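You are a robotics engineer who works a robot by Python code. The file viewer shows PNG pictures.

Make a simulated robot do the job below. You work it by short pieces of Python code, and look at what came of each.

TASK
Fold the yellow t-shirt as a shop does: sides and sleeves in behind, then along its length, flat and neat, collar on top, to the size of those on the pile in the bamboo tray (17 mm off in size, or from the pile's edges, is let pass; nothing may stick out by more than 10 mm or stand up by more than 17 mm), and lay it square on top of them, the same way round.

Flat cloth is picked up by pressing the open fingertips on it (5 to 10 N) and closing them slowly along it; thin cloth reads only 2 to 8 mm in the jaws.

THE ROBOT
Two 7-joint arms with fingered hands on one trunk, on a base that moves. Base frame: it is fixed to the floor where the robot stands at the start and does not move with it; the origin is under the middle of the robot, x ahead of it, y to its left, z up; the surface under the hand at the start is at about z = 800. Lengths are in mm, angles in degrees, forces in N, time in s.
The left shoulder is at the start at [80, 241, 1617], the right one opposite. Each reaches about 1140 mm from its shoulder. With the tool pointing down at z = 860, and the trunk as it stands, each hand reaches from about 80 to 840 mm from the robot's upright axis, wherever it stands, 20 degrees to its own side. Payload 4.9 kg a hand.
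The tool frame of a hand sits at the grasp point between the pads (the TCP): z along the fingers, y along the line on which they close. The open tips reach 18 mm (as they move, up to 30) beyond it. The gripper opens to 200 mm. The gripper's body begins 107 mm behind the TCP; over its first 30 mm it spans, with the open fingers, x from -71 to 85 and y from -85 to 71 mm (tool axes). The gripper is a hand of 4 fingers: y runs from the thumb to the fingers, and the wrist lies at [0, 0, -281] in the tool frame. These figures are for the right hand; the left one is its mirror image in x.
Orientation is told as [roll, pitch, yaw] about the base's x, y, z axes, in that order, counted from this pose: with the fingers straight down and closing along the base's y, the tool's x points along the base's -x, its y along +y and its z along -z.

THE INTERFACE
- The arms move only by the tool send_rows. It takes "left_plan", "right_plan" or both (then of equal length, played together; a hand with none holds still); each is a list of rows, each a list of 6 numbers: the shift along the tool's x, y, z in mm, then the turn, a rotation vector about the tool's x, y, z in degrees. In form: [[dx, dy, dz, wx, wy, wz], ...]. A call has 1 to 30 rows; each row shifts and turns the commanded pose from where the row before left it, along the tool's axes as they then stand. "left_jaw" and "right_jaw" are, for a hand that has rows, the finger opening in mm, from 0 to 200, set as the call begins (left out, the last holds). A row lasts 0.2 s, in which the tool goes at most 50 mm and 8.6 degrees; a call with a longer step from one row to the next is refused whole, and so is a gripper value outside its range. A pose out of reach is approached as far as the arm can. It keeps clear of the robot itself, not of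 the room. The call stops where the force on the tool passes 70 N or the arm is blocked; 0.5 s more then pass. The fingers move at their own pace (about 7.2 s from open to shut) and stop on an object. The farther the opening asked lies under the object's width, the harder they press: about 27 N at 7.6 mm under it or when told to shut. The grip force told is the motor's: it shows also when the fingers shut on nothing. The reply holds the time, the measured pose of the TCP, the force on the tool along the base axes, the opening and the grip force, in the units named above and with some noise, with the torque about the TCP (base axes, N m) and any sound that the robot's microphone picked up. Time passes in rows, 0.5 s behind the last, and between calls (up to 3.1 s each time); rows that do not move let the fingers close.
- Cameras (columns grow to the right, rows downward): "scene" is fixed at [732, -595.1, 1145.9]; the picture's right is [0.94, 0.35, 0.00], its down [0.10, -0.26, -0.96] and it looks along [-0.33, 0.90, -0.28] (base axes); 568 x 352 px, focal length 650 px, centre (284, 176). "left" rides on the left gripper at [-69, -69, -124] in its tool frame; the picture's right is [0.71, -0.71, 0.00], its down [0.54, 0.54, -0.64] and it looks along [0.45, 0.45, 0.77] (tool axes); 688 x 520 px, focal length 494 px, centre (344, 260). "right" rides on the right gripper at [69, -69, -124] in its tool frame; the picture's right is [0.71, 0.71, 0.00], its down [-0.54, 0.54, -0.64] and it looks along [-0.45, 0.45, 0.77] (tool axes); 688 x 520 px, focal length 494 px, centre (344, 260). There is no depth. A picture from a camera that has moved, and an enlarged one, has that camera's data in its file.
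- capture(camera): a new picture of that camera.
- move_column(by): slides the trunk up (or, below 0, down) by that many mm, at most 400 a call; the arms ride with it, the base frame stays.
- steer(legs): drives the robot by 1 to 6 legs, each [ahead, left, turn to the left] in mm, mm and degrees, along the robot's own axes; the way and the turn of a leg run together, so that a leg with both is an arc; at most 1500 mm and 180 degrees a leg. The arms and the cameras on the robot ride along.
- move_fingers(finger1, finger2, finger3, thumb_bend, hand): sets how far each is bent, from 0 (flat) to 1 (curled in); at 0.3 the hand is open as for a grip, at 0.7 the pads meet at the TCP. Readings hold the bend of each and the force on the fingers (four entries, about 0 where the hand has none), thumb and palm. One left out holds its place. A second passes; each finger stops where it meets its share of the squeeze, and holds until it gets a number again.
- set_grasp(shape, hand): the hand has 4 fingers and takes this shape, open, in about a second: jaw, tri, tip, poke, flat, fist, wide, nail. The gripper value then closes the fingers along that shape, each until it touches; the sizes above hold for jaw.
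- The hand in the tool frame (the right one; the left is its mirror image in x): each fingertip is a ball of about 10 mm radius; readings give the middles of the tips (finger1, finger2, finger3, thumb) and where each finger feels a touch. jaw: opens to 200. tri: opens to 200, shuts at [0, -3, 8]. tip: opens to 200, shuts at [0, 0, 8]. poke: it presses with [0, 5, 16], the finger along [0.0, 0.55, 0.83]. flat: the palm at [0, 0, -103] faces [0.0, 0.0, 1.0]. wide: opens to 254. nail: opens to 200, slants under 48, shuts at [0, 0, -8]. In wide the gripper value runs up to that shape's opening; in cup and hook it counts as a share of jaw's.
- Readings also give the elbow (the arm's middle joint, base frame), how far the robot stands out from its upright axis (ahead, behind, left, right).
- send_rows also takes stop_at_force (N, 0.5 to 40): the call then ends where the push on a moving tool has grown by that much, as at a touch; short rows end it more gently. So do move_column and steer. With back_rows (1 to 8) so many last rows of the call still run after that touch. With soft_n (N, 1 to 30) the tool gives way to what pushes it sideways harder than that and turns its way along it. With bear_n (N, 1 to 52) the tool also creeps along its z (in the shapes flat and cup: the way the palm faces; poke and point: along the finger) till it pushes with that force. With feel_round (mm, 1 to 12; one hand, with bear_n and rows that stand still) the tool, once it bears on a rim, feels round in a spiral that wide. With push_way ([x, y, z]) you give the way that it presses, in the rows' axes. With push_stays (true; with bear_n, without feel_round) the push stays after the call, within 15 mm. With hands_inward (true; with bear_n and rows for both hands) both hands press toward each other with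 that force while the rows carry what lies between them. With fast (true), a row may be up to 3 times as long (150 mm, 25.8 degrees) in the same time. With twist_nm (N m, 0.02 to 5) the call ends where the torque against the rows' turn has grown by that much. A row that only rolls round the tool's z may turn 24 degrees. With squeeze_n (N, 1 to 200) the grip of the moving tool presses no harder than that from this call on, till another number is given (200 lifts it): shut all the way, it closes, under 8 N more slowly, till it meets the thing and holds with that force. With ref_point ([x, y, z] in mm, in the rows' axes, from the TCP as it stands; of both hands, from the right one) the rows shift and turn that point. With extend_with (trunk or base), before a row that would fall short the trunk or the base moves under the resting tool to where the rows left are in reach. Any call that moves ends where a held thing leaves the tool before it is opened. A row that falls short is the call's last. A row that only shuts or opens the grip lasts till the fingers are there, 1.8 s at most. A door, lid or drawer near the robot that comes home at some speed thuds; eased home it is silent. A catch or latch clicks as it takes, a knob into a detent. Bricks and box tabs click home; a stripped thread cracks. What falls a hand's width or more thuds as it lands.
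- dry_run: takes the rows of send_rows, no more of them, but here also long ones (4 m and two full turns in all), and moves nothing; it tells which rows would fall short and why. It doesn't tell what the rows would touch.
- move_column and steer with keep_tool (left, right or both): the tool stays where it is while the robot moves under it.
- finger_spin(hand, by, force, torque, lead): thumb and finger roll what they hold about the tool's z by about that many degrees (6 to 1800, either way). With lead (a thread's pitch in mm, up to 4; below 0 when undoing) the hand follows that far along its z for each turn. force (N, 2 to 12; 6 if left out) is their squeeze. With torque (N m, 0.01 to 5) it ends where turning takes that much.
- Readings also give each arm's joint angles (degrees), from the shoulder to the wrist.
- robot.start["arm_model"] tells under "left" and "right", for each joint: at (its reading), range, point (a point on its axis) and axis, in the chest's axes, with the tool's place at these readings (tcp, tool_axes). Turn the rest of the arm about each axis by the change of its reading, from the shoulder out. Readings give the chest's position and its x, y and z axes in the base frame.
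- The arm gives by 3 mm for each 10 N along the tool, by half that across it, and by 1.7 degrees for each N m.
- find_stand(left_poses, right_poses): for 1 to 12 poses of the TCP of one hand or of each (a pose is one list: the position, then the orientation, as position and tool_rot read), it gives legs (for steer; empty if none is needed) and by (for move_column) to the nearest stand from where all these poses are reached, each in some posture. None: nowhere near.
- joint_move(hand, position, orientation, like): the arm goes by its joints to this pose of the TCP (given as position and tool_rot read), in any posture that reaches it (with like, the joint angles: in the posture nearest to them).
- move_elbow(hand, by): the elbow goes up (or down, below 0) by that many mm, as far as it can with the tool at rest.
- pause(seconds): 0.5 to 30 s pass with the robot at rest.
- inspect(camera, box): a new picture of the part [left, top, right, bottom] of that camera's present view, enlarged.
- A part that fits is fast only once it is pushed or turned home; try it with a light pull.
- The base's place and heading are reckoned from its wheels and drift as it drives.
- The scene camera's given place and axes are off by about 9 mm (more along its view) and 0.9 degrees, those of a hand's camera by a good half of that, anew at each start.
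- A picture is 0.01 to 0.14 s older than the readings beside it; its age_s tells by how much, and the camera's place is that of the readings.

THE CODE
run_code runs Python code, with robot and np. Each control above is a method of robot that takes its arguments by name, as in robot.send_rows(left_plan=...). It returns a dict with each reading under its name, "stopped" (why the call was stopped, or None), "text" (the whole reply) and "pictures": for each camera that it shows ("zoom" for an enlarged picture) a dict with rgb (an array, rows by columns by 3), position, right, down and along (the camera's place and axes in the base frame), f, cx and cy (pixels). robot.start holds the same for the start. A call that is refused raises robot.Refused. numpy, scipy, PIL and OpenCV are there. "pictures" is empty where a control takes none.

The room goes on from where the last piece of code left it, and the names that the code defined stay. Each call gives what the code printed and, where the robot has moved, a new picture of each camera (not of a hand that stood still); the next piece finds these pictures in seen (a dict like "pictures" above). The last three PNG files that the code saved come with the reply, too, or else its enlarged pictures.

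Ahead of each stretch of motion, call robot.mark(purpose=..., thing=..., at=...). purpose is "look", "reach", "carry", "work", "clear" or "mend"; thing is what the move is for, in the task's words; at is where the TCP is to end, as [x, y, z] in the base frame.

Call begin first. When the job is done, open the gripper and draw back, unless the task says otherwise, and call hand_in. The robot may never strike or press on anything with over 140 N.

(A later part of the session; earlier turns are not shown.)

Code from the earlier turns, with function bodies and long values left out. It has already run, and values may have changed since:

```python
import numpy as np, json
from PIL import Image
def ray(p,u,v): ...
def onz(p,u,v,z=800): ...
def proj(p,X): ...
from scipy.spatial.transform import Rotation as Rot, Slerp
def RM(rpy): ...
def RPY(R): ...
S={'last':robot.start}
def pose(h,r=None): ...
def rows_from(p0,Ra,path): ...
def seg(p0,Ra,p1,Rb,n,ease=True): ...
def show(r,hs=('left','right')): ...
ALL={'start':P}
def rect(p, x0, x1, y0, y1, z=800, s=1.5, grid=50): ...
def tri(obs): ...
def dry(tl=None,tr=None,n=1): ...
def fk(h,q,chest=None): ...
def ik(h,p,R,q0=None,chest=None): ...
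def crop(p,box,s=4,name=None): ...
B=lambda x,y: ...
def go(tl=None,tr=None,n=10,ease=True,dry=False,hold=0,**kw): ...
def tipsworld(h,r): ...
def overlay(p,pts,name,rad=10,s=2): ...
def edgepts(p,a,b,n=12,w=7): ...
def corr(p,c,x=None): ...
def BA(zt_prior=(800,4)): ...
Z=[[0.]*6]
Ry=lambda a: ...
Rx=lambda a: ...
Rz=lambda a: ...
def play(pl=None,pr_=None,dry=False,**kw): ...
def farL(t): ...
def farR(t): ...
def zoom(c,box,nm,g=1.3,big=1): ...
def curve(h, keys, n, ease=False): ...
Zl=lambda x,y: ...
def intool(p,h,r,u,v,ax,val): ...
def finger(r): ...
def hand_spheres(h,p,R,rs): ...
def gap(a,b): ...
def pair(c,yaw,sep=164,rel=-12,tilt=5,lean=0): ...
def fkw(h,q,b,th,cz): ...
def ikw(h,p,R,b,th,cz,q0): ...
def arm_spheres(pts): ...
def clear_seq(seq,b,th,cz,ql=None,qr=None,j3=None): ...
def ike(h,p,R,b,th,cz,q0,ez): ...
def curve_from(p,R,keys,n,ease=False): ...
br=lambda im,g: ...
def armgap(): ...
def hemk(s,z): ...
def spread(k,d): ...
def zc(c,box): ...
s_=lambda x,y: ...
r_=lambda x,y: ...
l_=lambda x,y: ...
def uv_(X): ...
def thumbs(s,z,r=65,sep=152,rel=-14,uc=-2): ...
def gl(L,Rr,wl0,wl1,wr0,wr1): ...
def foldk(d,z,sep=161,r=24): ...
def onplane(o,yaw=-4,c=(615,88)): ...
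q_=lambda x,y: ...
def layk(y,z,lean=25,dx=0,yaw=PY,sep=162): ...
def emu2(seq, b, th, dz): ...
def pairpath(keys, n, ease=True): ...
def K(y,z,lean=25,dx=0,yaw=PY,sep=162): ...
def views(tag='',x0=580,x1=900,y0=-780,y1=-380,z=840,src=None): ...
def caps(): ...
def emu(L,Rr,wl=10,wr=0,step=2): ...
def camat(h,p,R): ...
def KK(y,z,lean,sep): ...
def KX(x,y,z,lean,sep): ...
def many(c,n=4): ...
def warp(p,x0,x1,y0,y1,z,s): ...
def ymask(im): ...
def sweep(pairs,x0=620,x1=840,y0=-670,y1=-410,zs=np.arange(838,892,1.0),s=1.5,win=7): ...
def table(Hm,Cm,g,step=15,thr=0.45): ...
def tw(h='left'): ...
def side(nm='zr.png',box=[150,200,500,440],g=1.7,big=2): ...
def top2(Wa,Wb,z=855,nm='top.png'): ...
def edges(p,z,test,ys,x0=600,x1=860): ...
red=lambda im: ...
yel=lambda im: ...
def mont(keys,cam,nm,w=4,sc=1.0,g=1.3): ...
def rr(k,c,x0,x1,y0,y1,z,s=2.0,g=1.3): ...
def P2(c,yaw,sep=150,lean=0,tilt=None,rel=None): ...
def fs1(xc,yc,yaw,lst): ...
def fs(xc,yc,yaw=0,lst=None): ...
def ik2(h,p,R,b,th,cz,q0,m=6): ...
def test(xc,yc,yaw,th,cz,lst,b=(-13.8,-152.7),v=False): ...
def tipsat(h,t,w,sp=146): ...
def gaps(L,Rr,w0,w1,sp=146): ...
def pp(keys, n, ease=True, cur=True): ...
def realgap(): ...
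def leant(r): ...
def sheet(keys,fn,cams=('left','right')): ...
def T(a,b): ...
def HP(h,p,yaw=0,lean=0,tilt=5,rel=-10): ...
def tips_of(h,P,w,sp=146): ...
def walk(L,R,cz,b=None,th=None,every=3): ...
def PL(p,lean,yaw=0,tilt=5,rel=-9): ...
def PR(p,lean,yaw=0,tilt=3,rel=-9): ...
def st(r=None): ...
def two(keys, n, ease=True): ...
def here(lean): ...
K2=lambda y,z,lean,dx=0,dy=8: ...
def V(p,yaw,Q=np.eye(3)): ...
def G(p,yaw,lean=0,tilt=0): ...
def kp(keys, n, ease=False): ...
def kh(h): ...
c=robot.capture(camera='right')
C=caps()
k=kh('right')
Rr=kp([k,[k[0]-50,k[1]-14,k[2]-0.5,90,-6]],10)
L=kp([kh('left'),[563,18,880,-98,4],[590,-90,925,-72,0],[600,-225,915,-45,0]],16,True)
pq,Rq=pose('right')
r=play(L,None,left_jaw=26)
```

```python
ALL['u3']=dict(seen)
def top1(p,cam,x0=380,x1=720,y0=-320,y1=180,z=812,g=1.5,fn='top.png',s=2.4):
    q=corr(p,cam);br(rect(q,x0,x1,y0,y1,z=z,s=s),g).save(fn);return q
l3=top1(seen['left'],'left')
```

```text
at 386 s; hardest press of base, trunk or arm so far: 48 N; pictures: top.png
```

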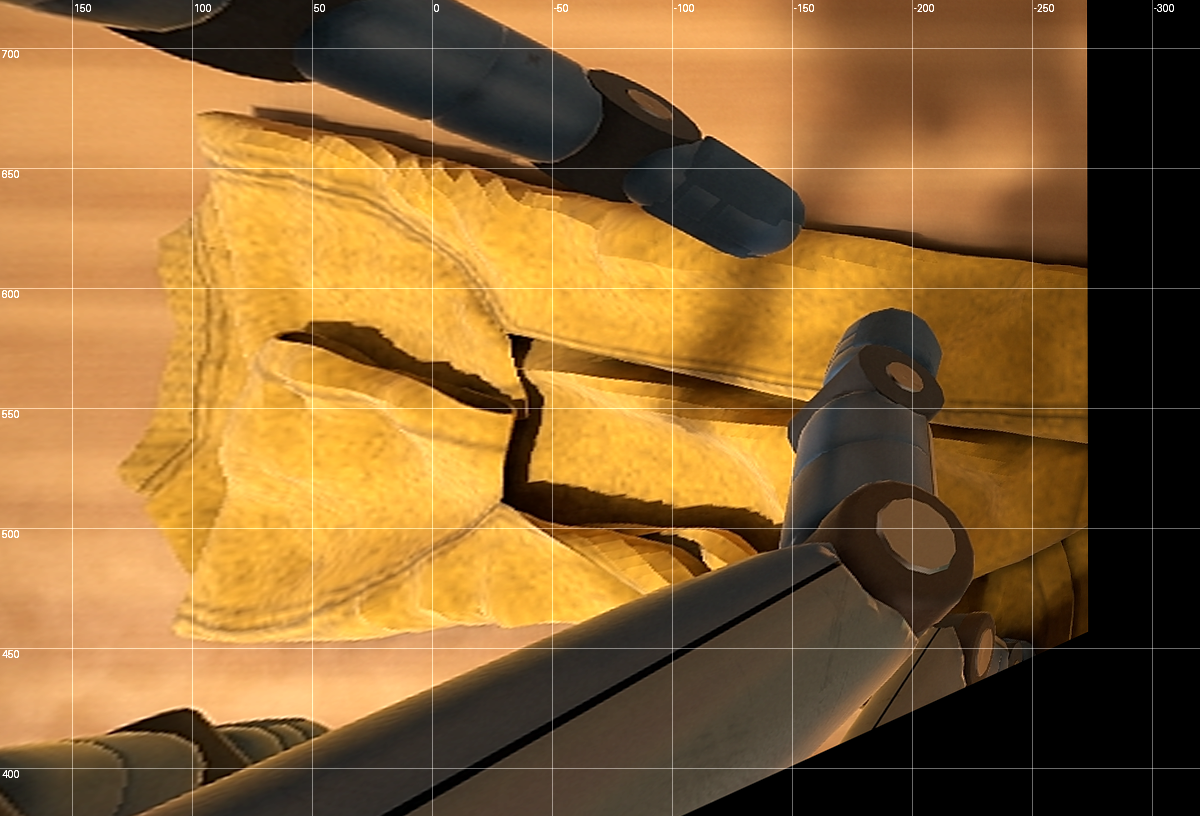

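```python
L=kp([kh('left'),[586,-240,865,-45,0],[582,-245,827,-45,0]],8,True)
print([round(gap(hand_spheres('left',*x,[146,24]*2),hand_spheres('right',pq,Rq,[146,33]*2))) for x in L])
r=play(L,None)
if r:
    r=robot.send_rows(left_plan=Z*6,bear_n=10);show(r,('left',));realgap()
    k=kh('right');robot.mark(purpose='mend',thing='pleat at the near hem corner of the yellow t-shirt',at=[368,-246,823])
    Rr=kp([k,[k[0]-38,k[1]-8,k[2]-0.3,90,-6]],8)
    r=play(None,Rr,bear_n=4);print(tw('right'))
    C=caps();br(Image.fromarray(C['right']['rgb']),1.8).save('r.png');br(Image.fromarray(C['left']['rgb']),1.5).save('l.png')
```

```text
[28, 24, 22, 23, 22, 22, 21, 20]
t 388.1 stopped None
left pos [582.2, -245.2, 827.5] rot [-0.1, -0.3, -45.0] F [1.5, -1.1, 1.1] w 27.7 gf 0.1 ff [0.1, 0.0, 0.0, 0.0, 0.0, 0.0] 
   tips [[-146.6, 0.9, -12.4], [-0.3, 23.7, 7.4], [145.9, 0.0, -13.3], [-0.1, -23.2, 7.9]] q [-7.1, 66.9, -91.5, 72.1, 67.9, -81.3, 125.9]
right pos [406.1, -238.2, 823.9] rot [5.6, -0.1, 90.3] F [-3.2, 2.3, 5.1] w 46.0 gf 0.1 ff [0.0, 0.0, 0.0, 0.0, 0.1, 0.0] 
   tips [[144.5, 0.1, -12.0], [0.8, 33.2, 8.1], [-146.2, -0.6, -12.5], [0.6, -33.0, 8.1]] q [49.1, 94.3, -135.3, 130.2, 66.9, -54.1, -94.8]
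t 389.8 stopped None
left pos [581.4, -245.5, 818.4] rot [-0.3, -0.4, -45.0] F [-0.8, -1.2, 3.9] w 24.1 gf 3.3 ff [0.1, 0.0, 0.0, 0.1, 0.1, 0.1] 
   tips [[-131.4, 0.4, -2.9], [-0.3, 12.0, 3.5], [131.2, -0.7, -2.7], [-0.4, -15.1, 4.1]] q [-7.2, 66.2, -91.5, 71.4, 67.4, -80.7, 125.4]
Larm 68 Rarm 80 hands 19 fk err [6, 5]
t 392.2 stopped None
left pos [581.9, -245.1, 819.8] rot [-0.2, -0.4, -45.0] F [-0.8, -0.1, 7.0] w 22.9 gf 0.8 ff [0.0, 0.0, 0.0, 0.0, 0.1, 0.1] 
   tips [[-142.8, -0.5, -11.2], [-0.2, 17.6, 5.7], [142.7, 0.3, -10.1], [0.7, -16.8, 5.9]] q [-7.2, 66.2, -91.4, 71.5, 67.4, -80.7, 125.4]
right pos [368.3, -245.4, 825.0] rot [6.0, 0.0, 89.9] F [-0.7, -1.4, 1.8] w 45.4 gf 0.1 ff [0.0, 0.0, 0.1, 0.0, 0.0, 0.1] 
   tips [[144.5, 0.1, -12.0], [0.8, 33.2, 8.1], [-146.2, -0.6, -12.5], [-0.5, -32.5, 9.1]] q [51.5, 93.8, -137.4, 134.5, 62.3, -55.3, -91.1]
[[ 369.2 -389.9  836.9]
 [ 334.4 -246.1  820.4]
 [ 370.5  -99.2  837.4]
 [ 399.7 -245.   812.6]]
at 393 s; hardest press of base, trunk or arm so far: 48 N; pictures: scene, right, left, r.png, l.png
```

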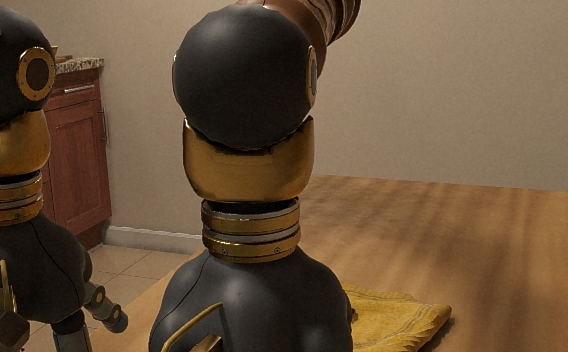

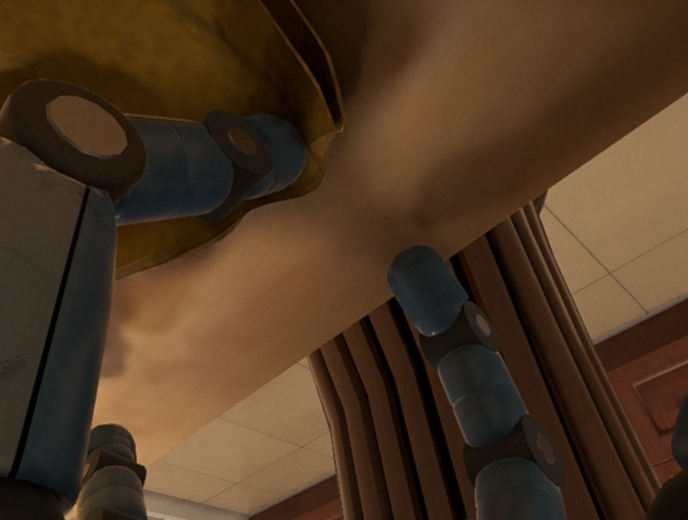

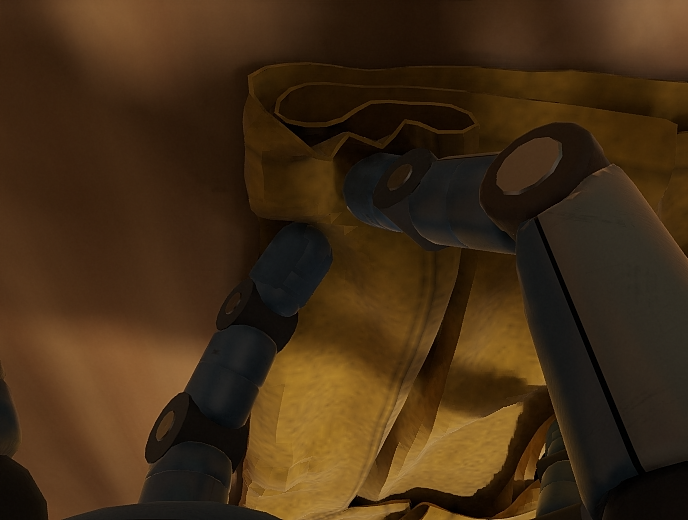

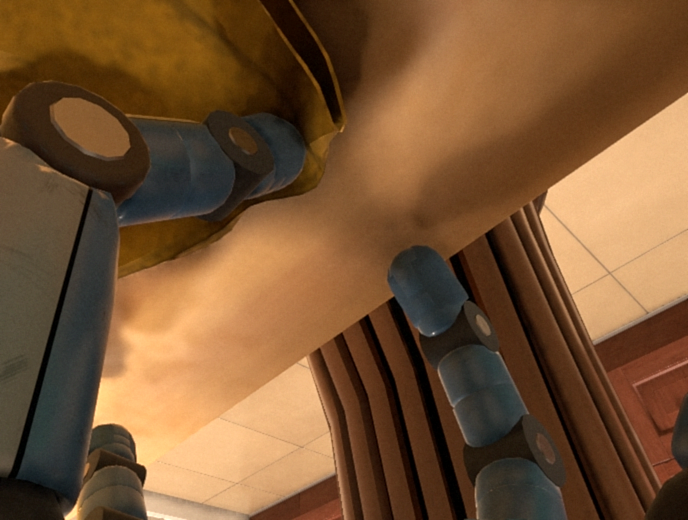

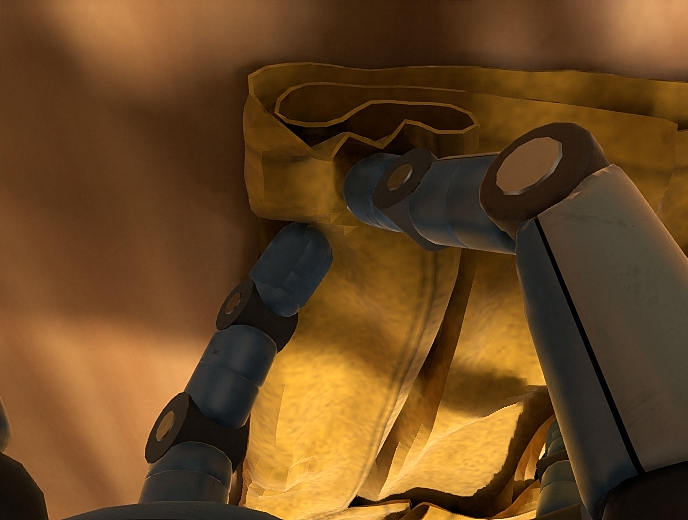

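```python
robot.mark(purpose='reach',thing='near cuff of the yellow t-shirt',at=[562,20,835])
k=kh('left')
L=kp([k,[586,-240,880,-47,0],[600,-120,925,-72,8],[600,-10,915,-98,20],[600,12,872,-106,28]],20,True)
pq,Rq=pose('right')
print([round(gap(hand_spheres('left',*x,[146,28]*2),hand_spheres('right',pq,Rq,[146,33]*2))) for x in L]);walk(L,[(pq,Rq)]*len(L),1361,every=5)
r=play(L,None,left_jaw=36)
if r:
    st();print(tw('left'))
    za=zoom('scene',[220,255,470,352],'a.png',1.6,big=2)
```

```text
[54, 56, 57, 55, 52, 50, 57, 74, 89, 112, 130, 147, 147, 143, 142, 142, 143, 145, 145, 144]
0 l e0 elb[472, 150, 1184] q[-8, 67, -91, 71, 68, -81, 125] r e0 elb[375, -570, 1361] q[52, 94, -138, 134, 63, -55, -92] 106
5 l e0 elb[484, 160, 1210] q[-6, 70, -89, 75, 71, -85, 124] r e0 elb[375, -570, 1361] q[52, 94, -138, 134, 63, -55, -92] 117
10 l e0 elb[492, 304, 1219] q[13, 71, -90, 86, 82, -90, 84] r e0 elb[375, -570, 1361] q[52, 94, -138, 134, 63, -55, -92] 135
15 l e0 elb[487, 324, 1215] q[16, 71, -92, 78, 90, -99, 51] r e0 elb[375, -570, 1361] q[52, 94, -138, 134, 63, -55, -92] 200
19 l e0 elb[486, 303, 1202] q[14, 69, -94, 71, 91, -101, 43] r e0 elb[375, -570, 1361] q[52, 94, -138, 134, 63, -55, -92] 219
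t 397.7 stopped None
left pos [600.6, 11.9, 869.7] rot [-28.0, 0.0, -106.2] F [-0.7, -0.7, 2.0] w 35.7 gf 0.1 ff [0.1, 0.0, 0.0, 0.1, 0.0, 0.1] 
   tips [[-142.8, -0.5, -11.2], [0.0, 27.9, 7.9], [144.8, -0.5, -12.2], [-0.1, -28.3, 7.9]] q [14.2, 69.4, -93.5, 72.2, 90.4, -100.8, 44.0]
right pos [368.5, -245.6, 825.1] rot [6.1, 0.0, 89.9] F [-1.9, -1.1, 1.9] w 47.5 gf 0.1 ff [0.0, 0.0, 0.0, 0.1, 0.2, 0.0] 
   tips [[144.5, 0.1, -12.0], [0.8, 33.2, 8.1], [-146.2, -0.6, -12.5], [0.0, -33.3, 7.6]] q [51.6, 93.9, -137.4, 134.7, 62.4, -55.2, -91.2]
elbows [485.0, 308.0, 1201.0] [374.0, -571.0, 1361.0] chest [-2.0, 0.5, 1361.0] base [-8.4, 2.2, 0.3] []
[[ 565.4 -126.6  879.8]
 [ 620.7    6.1  849.6]
 [ 646.1  149.5  880.7]
 [ 573.    19.8  876. ]]
at 398 s; hardest press of base, trunk or arm so far: 48 N; pictures: scene, left, a.png
```

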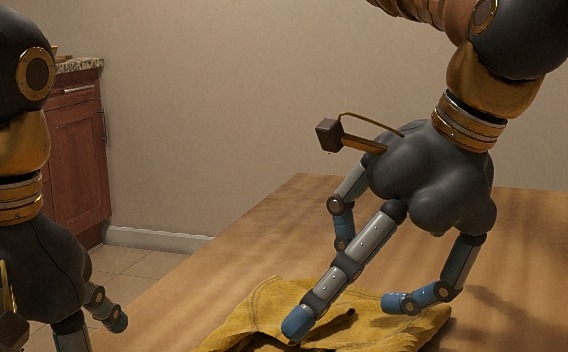

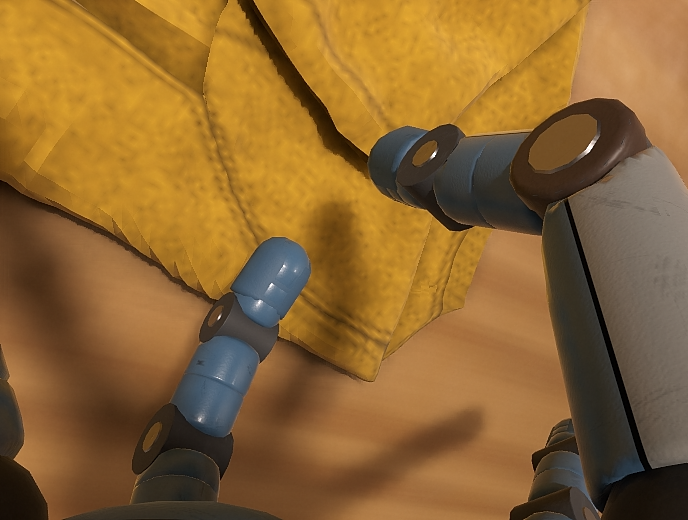

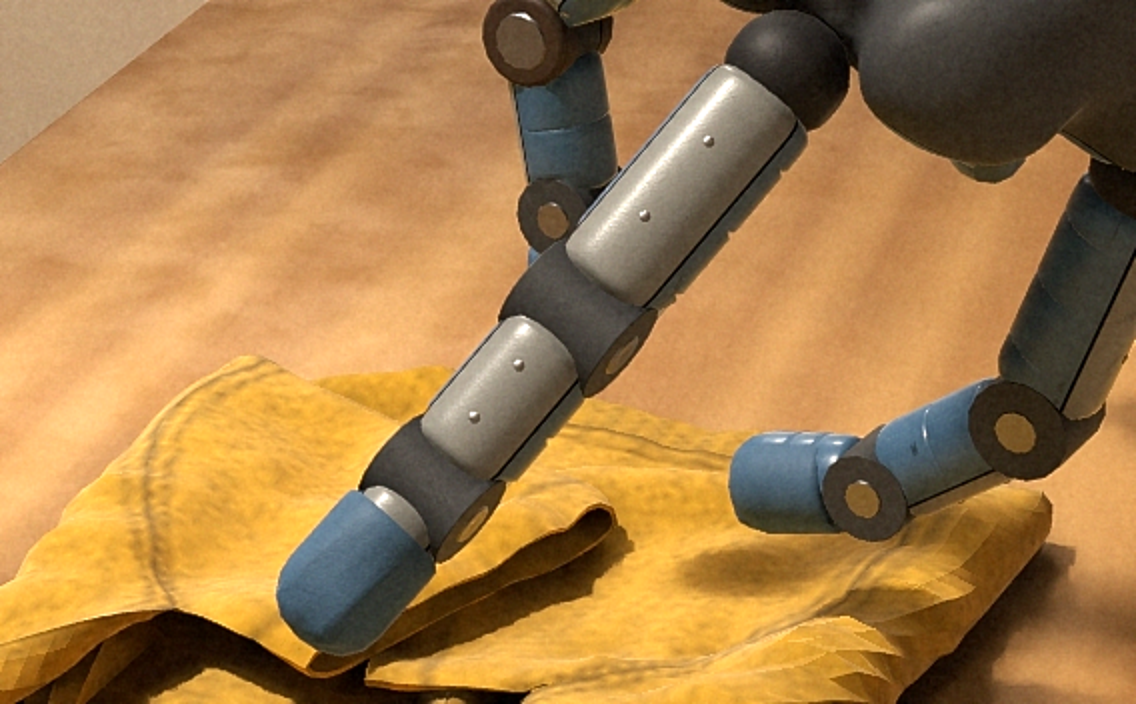

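```python
ALL['u4']=dict(seen)
l4=top1(seen['left'],'left',z=812,g=1.2);zs4=corr(za,'scene')
for z in (810,815,820,825,830):
    print(z,'Stop',[onz(zs4,u/2,v/2,z)[:2].round().tolist() for u,v in [(385,620),(450,585),(520,545),(590,507)]],'Slow',[onz(zs4,u/2,v/2,z)[:2].round().tolist() for u,v in [(320,675),(440,625),(560,565),(612,535)]])
    print('    L',[onz(l4,u,v,z)[:2].round().tolist() for u,v in [(252,2),(290,62),(335,130),(368,155)]])
print('far sh',tri([(zs4,1048/2,497/2),(l4,373,380)]),'far cuff low',tri([(zs4,367/2,682/2),(l4,228,3)]),'far armpit',tri([(zs4,525/2,695/2),(l4,204,97)]))
print('near sh',onz(zs4,247/2,356/2,808).round(),'near armpit',onz(zs4,173/2,607/2,820).round())
```

```text
810 Stop [[538.0, -17.0], [548.0, 4.0], [558.0, 28.0], [569.0, 52.0]] Slow [[532.0, -45.0], [551.0, -15.0], [569.0, 21.0], [577.0, 40.0]]
    L [[538.0, -33.0], [551.0, -12.0], [567.0, 16.0], [570.0, 34.0]]
815 Stop [[541.0, -25.0], [550.0, -5.0], [560.0, 19.0], [571.0, 43.0]] Slow [[535.0, -53.0], [554.0, -24.0], [572.0, 12.0], [580.0, 30.0]]
    L [[539.0, -33.0], [552.0, -13.0], [567.0, 14.0], [570.0, 32.0]]
820 Stop [[544.0, -34.0], [553.0, -14.0], [563.0, 9.0], [574.0, 33.0]] Slow [[538.0, -61.0], [556.0, -32.0], [574.0, 3.0], [582.0, 21.0]]
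    L [[540.0, -33.0], [552.0, -14.0], [567.0, 13.0], [571.0, 30.0]]
825 Stop [[547.0, -42.0], [556.0, -23.0], [565.0, 0.0], [576.0, 24.0]] Slow [[541.0, -69.0], [559.0, -41.0], [577.0, -6.0], [584.0, 12.0]]
    L [[541.0, -34.0], [553.0, -15.0], [568.0, 11.0], [571.0, 28.0]]
830 Stop [[550.0, -51.0], [558.0, -32.0], [568.0, -9.0], [578.0, 14.0]] Slow [[544.0, -77.0], [562.0, -49.0], [579.0, -15.0], [587.0, 2.0]]
    L [[542.0, -34.0], [554.0, -16.0], [568.0, 9.0], [571.0, 26.0]]
far sh (array([673.4,  89. , 810.7]), [2.0, 2.0]) far cuff low (array([542. , -40. , 807.5]), [0.3, 0.3]) far armpit (array([576.9, -36.4, 808.9]), [0.2, 0.2])
near sh [455. 114. 808.] near armpit [497. -44. 820.]
at 398 s; hardest press of base, trunk or arm so far: 48 N; pictures: top.png
```

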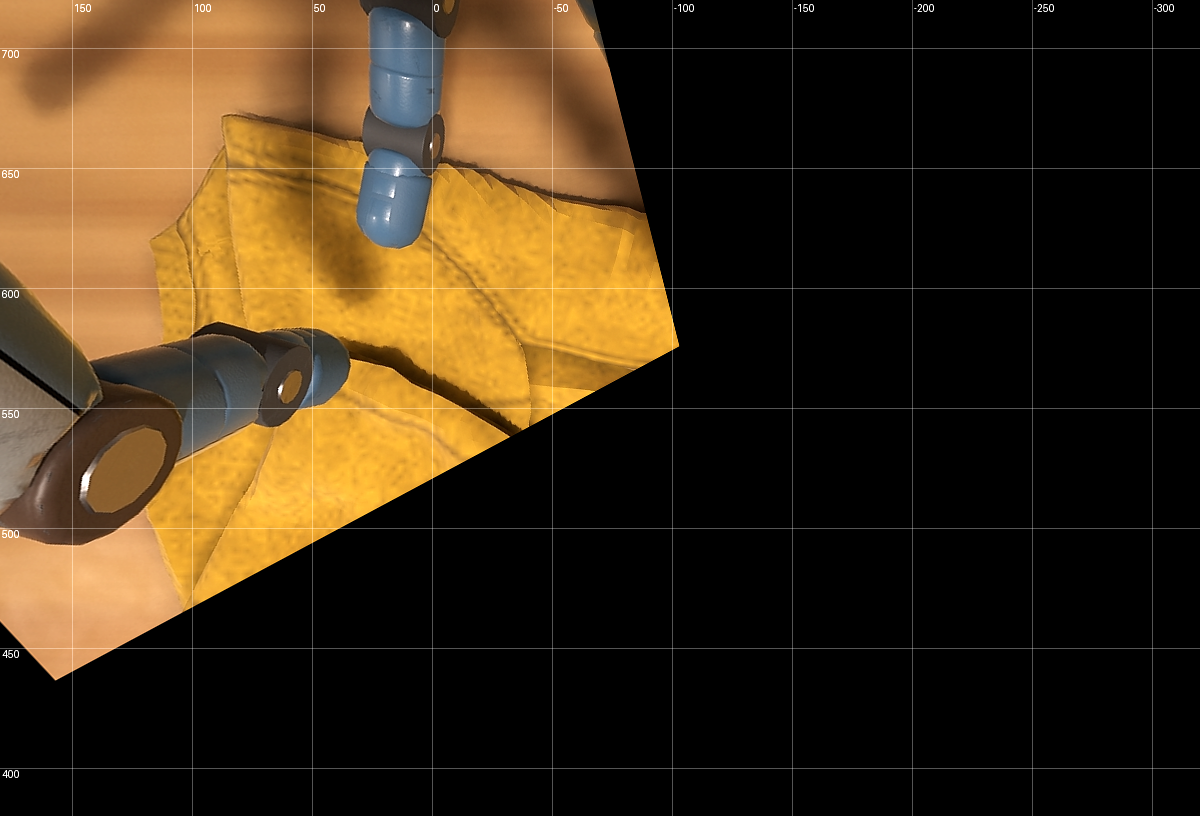

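```python
PIN=np.array([622,98.]);dirv=lambda y:np.array([-np.sin(np.radians(y)),np.cos(np.radians(y))])
def piv(y,z,lean=-2,tilt=0,r=27): return [*(PIN+r*dirv(y)),z,y,lean,tilt]
for t in (4,-4): print(t,tips_of('left',G(piv(-160,823)[:3],-160,-2,t),34).tolist())
TT=4 if tips_of('left',G(piv(-160,823)[:3],-160,-2,4),34)[[0,2]][np.argmin(tips_of('left',G(piv(-160,823)[:3],-160,-2,4),34)[[0,2],0]),2]>835 else -4
robot.mark(purpose='mend',thing='far flap of the yellow t-shirt at the shoulder',at=piv(-160,822)[:3])
L=kp([kh('left'),[622,50,872,-138,10,TT/2],piv(-158,850,-2,TT),piv(-160,826,-2,TT)],14)
r=play(L,None,left_jaw=34)
if r:
    r=robot.send_rows(left_plan=Z*5,bear_n=5);show(r,('left',));st();print(tw('left'))
    za=zoom('scene',[220,255,470,352],'a.png',1.6,big=2)
```

```text
4 [[767.0, 122.9, 845.1], [641.1, 47.2, 816.0], [493.6, 22.6, 824.8], [622.6, 97.9, 814.1]]
-4 [[768.9, 122.8, 824.8], [640.0, 46.8, 816.0], [494.9, 23.8, 845.1], [621.6, 97.5, 814.1]]
Traceback (most recent call last):
  File "code193", line 8, in <module>
    r=play(L,None,left_jaw=34)
  File "code20", line 10, in play
    r=robot.send_rows(**kw);show(r);return r
Refused: row 1 steps farther than a row can; nothing moved
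at 398 s; hardest press of base, trunk or arm so far: 48 N; pictures: scene
```

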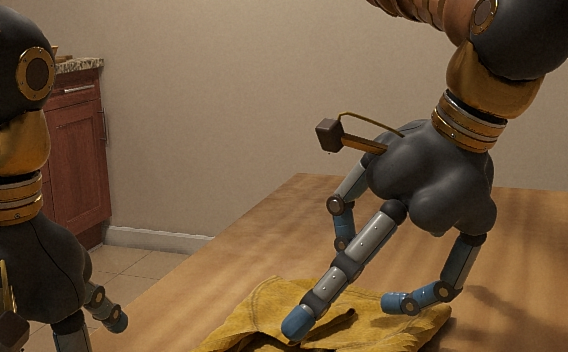

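```python
def evenly(paths,starts,mm=22,deg=6.5,ease=0.35,nmin=3):
    # paths: list of finely sampled paths (same length); returns them resampled to even steps
    full=[[s0]+list(p) for s0,p in zip(starts,paths)];N=len(full[0]);c=np.zeros(N)
    for i in range(1,N):
        c[i]=c[i-1]+max(max(np.linalg.norm(f[i][0]-f[i-1][0])/mm,np.degrees(Rot.from_matrix(f[i][1]@f[i-1][1].T).magnitude())/deg) for f in full)+1e-9
    n=max(nmin,int(np.ceil(c[-1])));s=np.arange(1,n+1)/n;s=(1-ease)*s+ease*(3*s*s-2*s**3)
    ix=np.minimum(np.interp(s*c[-1],c,np.arange(N)),N-1);out=[]
    for f in full:
        P_=np.array([q[0] for q in f]);sl_=Slerp(np.arange(N),Rot.from_matrix([q[1] for q in f]))
        out.append([(np.array([np.interp(t,np.arange(N),P_[:,j]) for j in range(3)]),sl_(t).as_matrix()) for t in ix])
    return out
def mk(kl=None,kr=None,**kw):
    hs=[(h,k) for h,k in (('left',kl),('right',kr)) if k is not None];P_=[]
    for h,k in hs:
        k0=kh(h);k0[3]+=360*np.round((k[0][3]-k0[3])/360);P_.append(kp([k0]+list(k),150))
    o=evenly(P_,[pose(h) for h,_ in hs],**kw);d=dict(zip([h for h,_ in hs],o));return d.get('left'),d.get('right')
L,_=mk([[622,50,872,-138,10,-2],piv(-158,850,-2,-4),piv(-160,826,-2,-4)],mm=14);print(len(L))
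r=play(L,None,left_jaw=34)
if r:
    r=robot.send_rows(left_plan=Z*5,bear_n=5);show(r,('left',));st();print(tw('left'))
    za=zoom('scene',[220,255,470,352],'a.png',1.6,big=2)
```

```text
11
t 400.4 stopped None
left pos [631.2, 73.4, 825.8] rot [1.8, -3.9, -160.1] F [0.3, -0.9, 0.3] w 34.0 gf 0.1 ff [0.1, 0.0, 0.1, 0.1, 0.0, 0.0] 
   tips [[-143.1, 0.3, -10.2], [-0.2, 27.2, 8.1], [144.1, -0.3, -11.8], [0.5, -27.3, 8.2]] q [33.3, 69.6, -102.8, 94.8, 72.2, -78.2, -5.2]
right pos [368.5, -245.5, 825.2] rot [6.0, 0.0, 89.9] F [-1.9, -1.2, 1.9] w 47.5 gf 0.1 ff [0.0, 0.0, 0.0, 0.0, 0.1, 0.0] 
   tips [[144.5, 0.1, -12.0], [0.8, 33.2, 8.1], [-146.2, -0.6, -12.5], [0.0, -33.3, 7.6]] q [51.7, 93.9, -137.4, 134.6, 62.3, -55.2, -91.3]
t 401.5 stopped None
left pos [630.4, 73.1, 821.4] rot [1.8, -3.9, -160.0] F [1.3, -1.1, 4.7] w 34.2 gf 0.1 ff [0.0, 0.0, 0.1, 0.0, 0.0, 0.1] 
   tips [[-143.1, 0.3, -10.2], [-0.2, 27.2, 8.1], [144.1, -0.3, -11.8], [0.1, -25.8, 8.4]] q [33.3, 69.2, -103.1, 94.6, 71.8, -77.9, -5.2]
elbows [438.0, 439.0, 1195.0] [374.0, -571.0, 1362.0] chest [-2.9, 1.2, 1361.7] base [-8.4, 2.2, 0.3] []
[[496.9  24.5 841.3]
 [639.1  47.1 814.2]
 [766.  123.2 823.4]
 [621.2  96.9 812.2]]
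at 402 s; hardest press of base, trunk or arm so far: 48 N; pictures: scene, left, a.png
```

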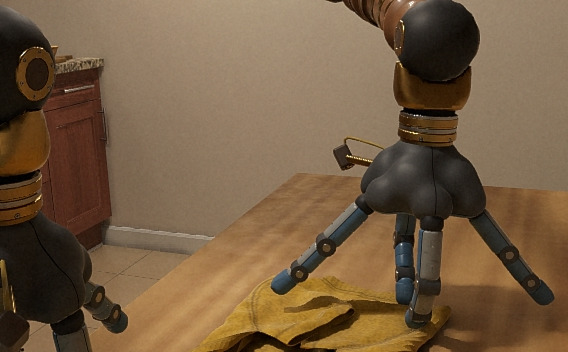

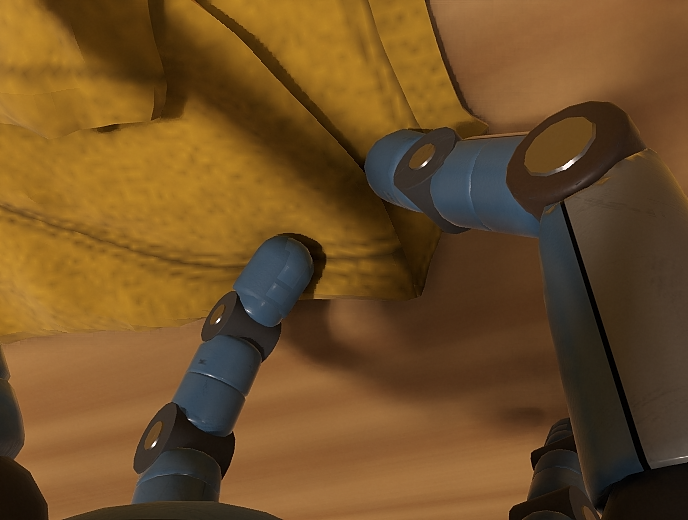

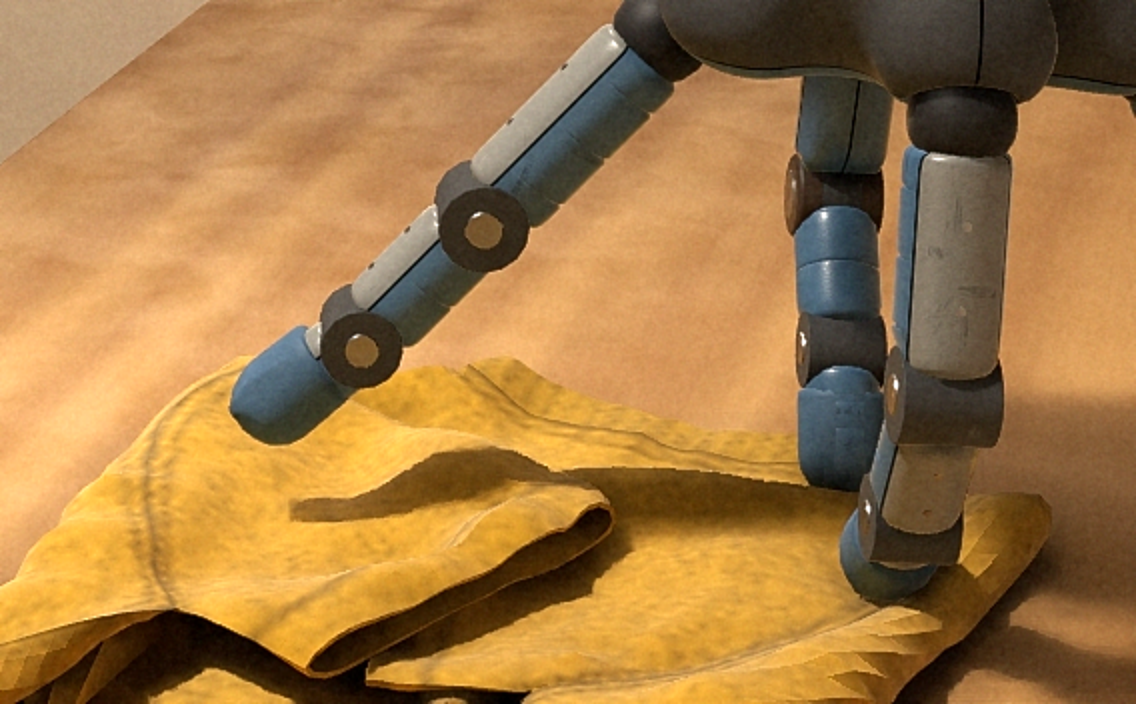

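```python
PIN=np.array([621.2,97.2])
robot.mark(purpose='work',thing='draw the far flap of the yellow t-shirt in at the shoulder',at=piv(-203,821)[:3])
L,_=mk([piv(-162,820.6,-0.3,-4,26.5),piv(-175,820.6,-0.3,-4,26.5),piv(-189,820.6,-0.3,-4,26.5),piv(-203,820.6,-0.3,-4,26.5)],deg=4.2,ease=0.2);print(len(L))
r=play(L,None,bear_n=5)
if r:
    st();print(tw('left'))
    za=zoom('scene',[220,255,470,352],'a.png',1.6,big=2)
    top1(robot.capture(camera='left')['pictures']['left'],'left',z=810,g=1.3,y0=-200)
```

```text
11
t 404.4 stopped None
left pos [611.9, 72.4, 822.2] rot [0.8, -3.8, 157.0] F [2.5, -1.0, 5.6] w 33.6 gf 0.1 ff [0.1, 0.0, 0.0, 0.1, 0.0, 0.0] 
   tips [[-143.1, 0.3, -10.2], [1.3, 27.9, 9.4], [144.1, -0.3, -11.8], [0.0, -27.9, 7.9]] q [31.1, 72.4, -106.4, 96.3, 73.3, -78.3, -43.8]
right pos [368.4, -245.6, 825.1] rot [6.1, 0.0, 89.9] F [-1.9, -0.9, 1.9] w 47.5 gf 0.1 ff [0.0, 0.0, 0.0, 0.1, 0.1, 0.1] 
   tips [[144.5, 0.1, -12.0], [0.8, 33.2, 8.1], [-146.2, -0.6, -12.5], [0.0, -33.3, 7.6]] q [51.6, 93.9, -137.4, 134.5, 62.4, -55.2, -91.3]
elbows [452.0, 430.0, 1216.0] [374.0, -571.0, 1362.0] chest [-2.6, 1.1, 1361.5] base [-8.4, 2.2, 0.3] []
[[481.  127.8 841.9]
 [601.6  46.3 813.1]
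 [745.2  16.3 824.4]
 [622.3  98.2 813.9]]
at 405 s; hardest press of base, trunk or arm so far: 48 N; pictures: scene, left, a.png, top.png
```

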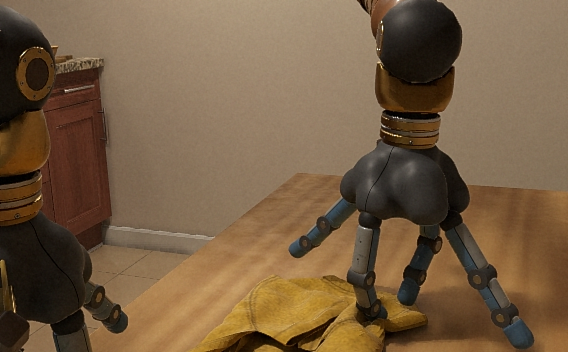

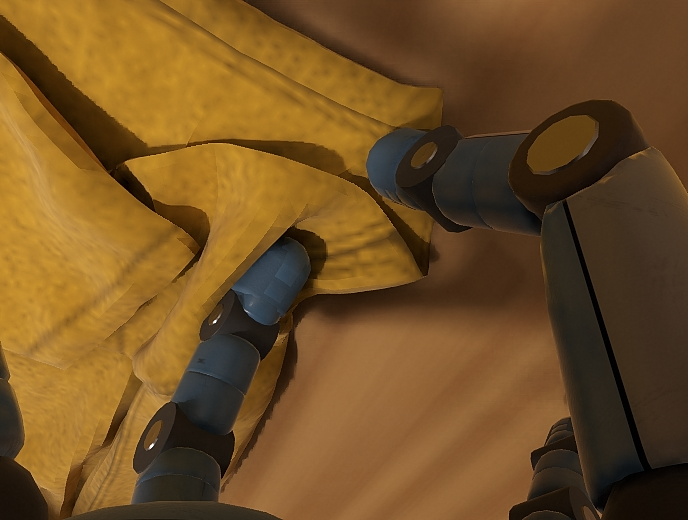

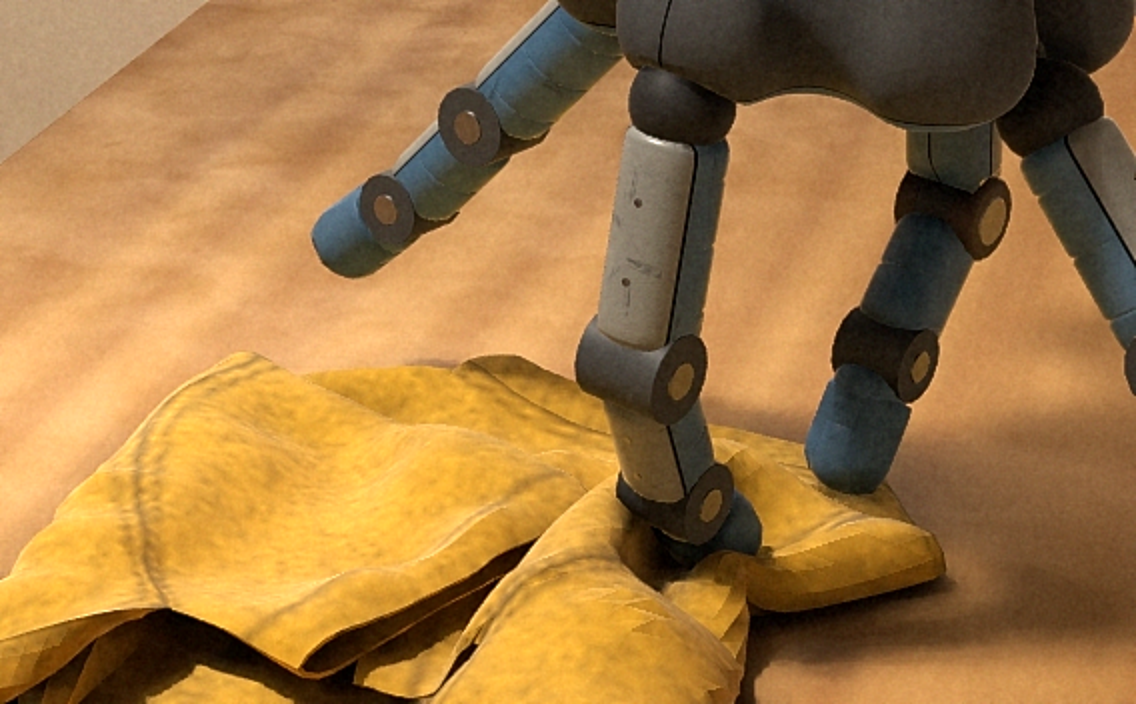

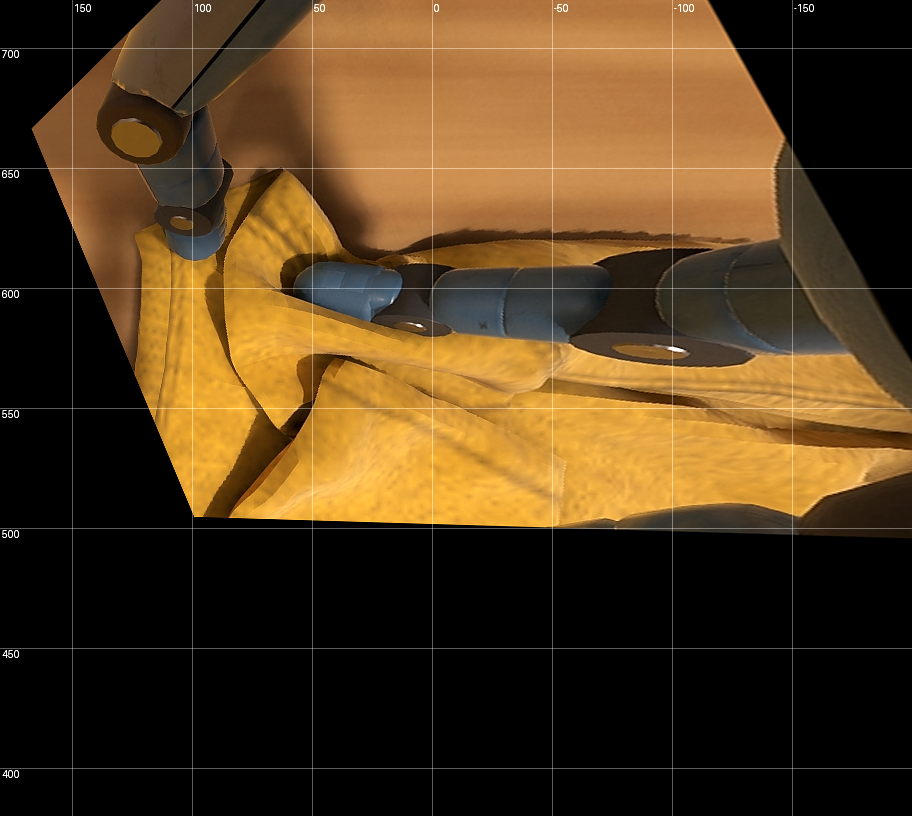

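```python
robot.mark(purpose='mend',thing='ridge in the far shoulder of the yellow t-shirt',at=piv(-157,821)[:3])
L,_=mk([piv(-189,821.2,-0.8,-4,26.5),piv(-173,821.2,-0.8,-4,26.5),piv(-157,821.2,-0.8,-4,26.5)],deg=5,ease=0.2)
r=play(L,None,bear_n=5)
if r:
    st();print(tw('left'))
    za=zoom('scene',[220,255,470,352],'a.png',1.6,big=2)
    top1(robot.capture(camera='left')['pictures']['left'],'left',z=810,g=1.3,y0=-200)
```

```text
t 407.2 stopped None
left pos [630.9, 73.1, 821.5] rot [0.5, -4.0, -157.2] F [-0.7, -1.2, 7.8] w 33.2 gf 0.2 ff [0.0, 0.0, 0.0, 0.0, 0.0, 0.0] 
   tips [[-143.1, 0.3, -10.2], [-0.3, 26.8, 8.1], [144.1, -0.3, -11.8], [0.0, -25.9, 9.5]] q [33.1, 66.7, -100.3, 93.8, 69.7, -81.7, -3.4]
right pos [368.4, -245.4, 825.1] rot [6.0, 0.0, 89.9] F [-1.9, -1.0, 1.9] w 47.5 gf 0.0 ff [0.0, 0.0, 0.1, 0.1, 0.0, 0.1] 
   tips [[144.5, 0.1, -12.0], [0.8, 33.2, 8.1], [-146.2, -0.6, -12.5], [0.0, -33.3, 7.6]] q [51.6, 93.9, -137.4, 134.5, 62.4, -55.1, -91.3]
elbows [433.0, 434.0, 1178.0] [374.0, -571.0, 1361.0] chest [-2.9, 1.3, 1361.6] base [-8.4, 2.2, 0.3] []
[[500.   17.9 841.7]
 [640.5  48.  813.7]
 [764.  129.5 823.2]
 [620.3  96.6 811.8]]
at 407 s; hardest press of base, trunk or arm so far: 48 N; pictures: scene, left, a.png, top.png
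```

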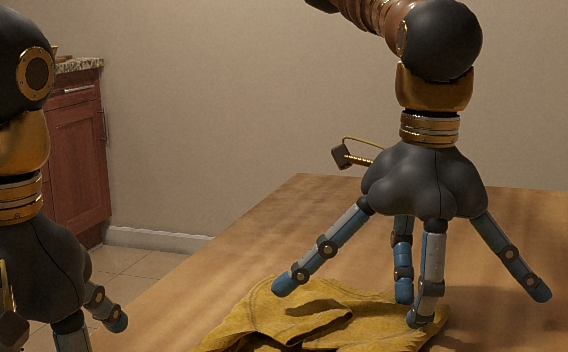

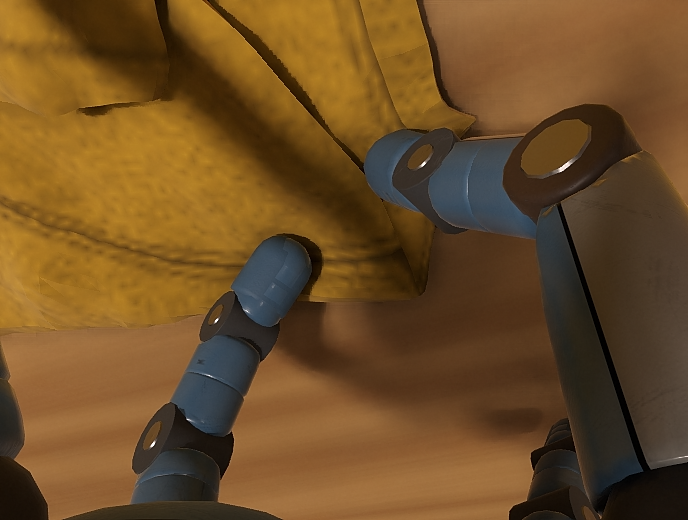

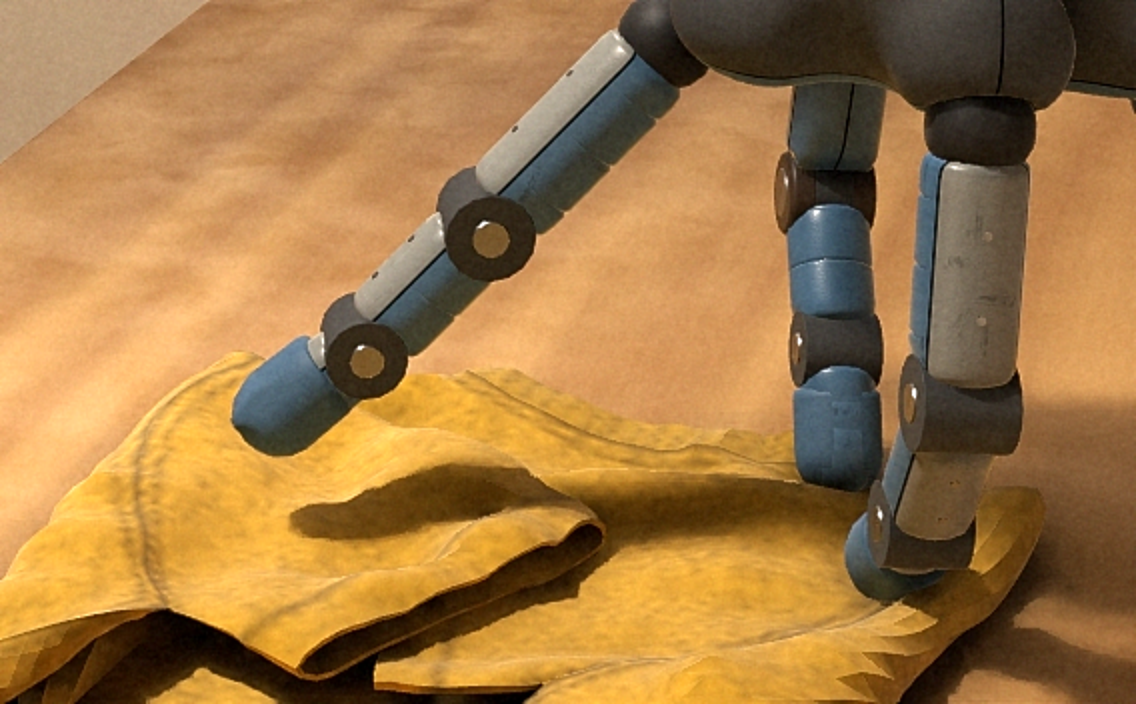

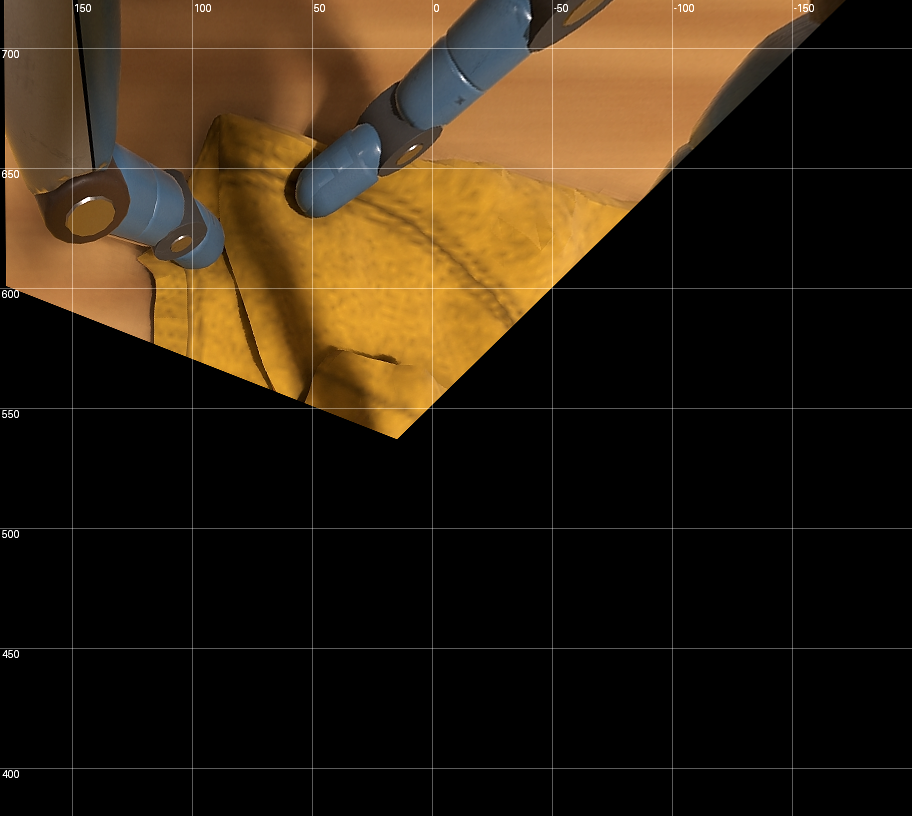

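```python
zl5=corr(zoom('left',[0,20,200,171],'l.png',1.6,big=1.5),'left');zs5=corr(zoom('scene',[275,295,375,352],'a.png',1.7,big=2),'scene')
print(zl5['position'])
```

```text
[550.80343044 115.02492039 949.31897463]
at 407 s; hardest press of base, trunk or arm so far: 48 N; pictures: l.png, a.png
```

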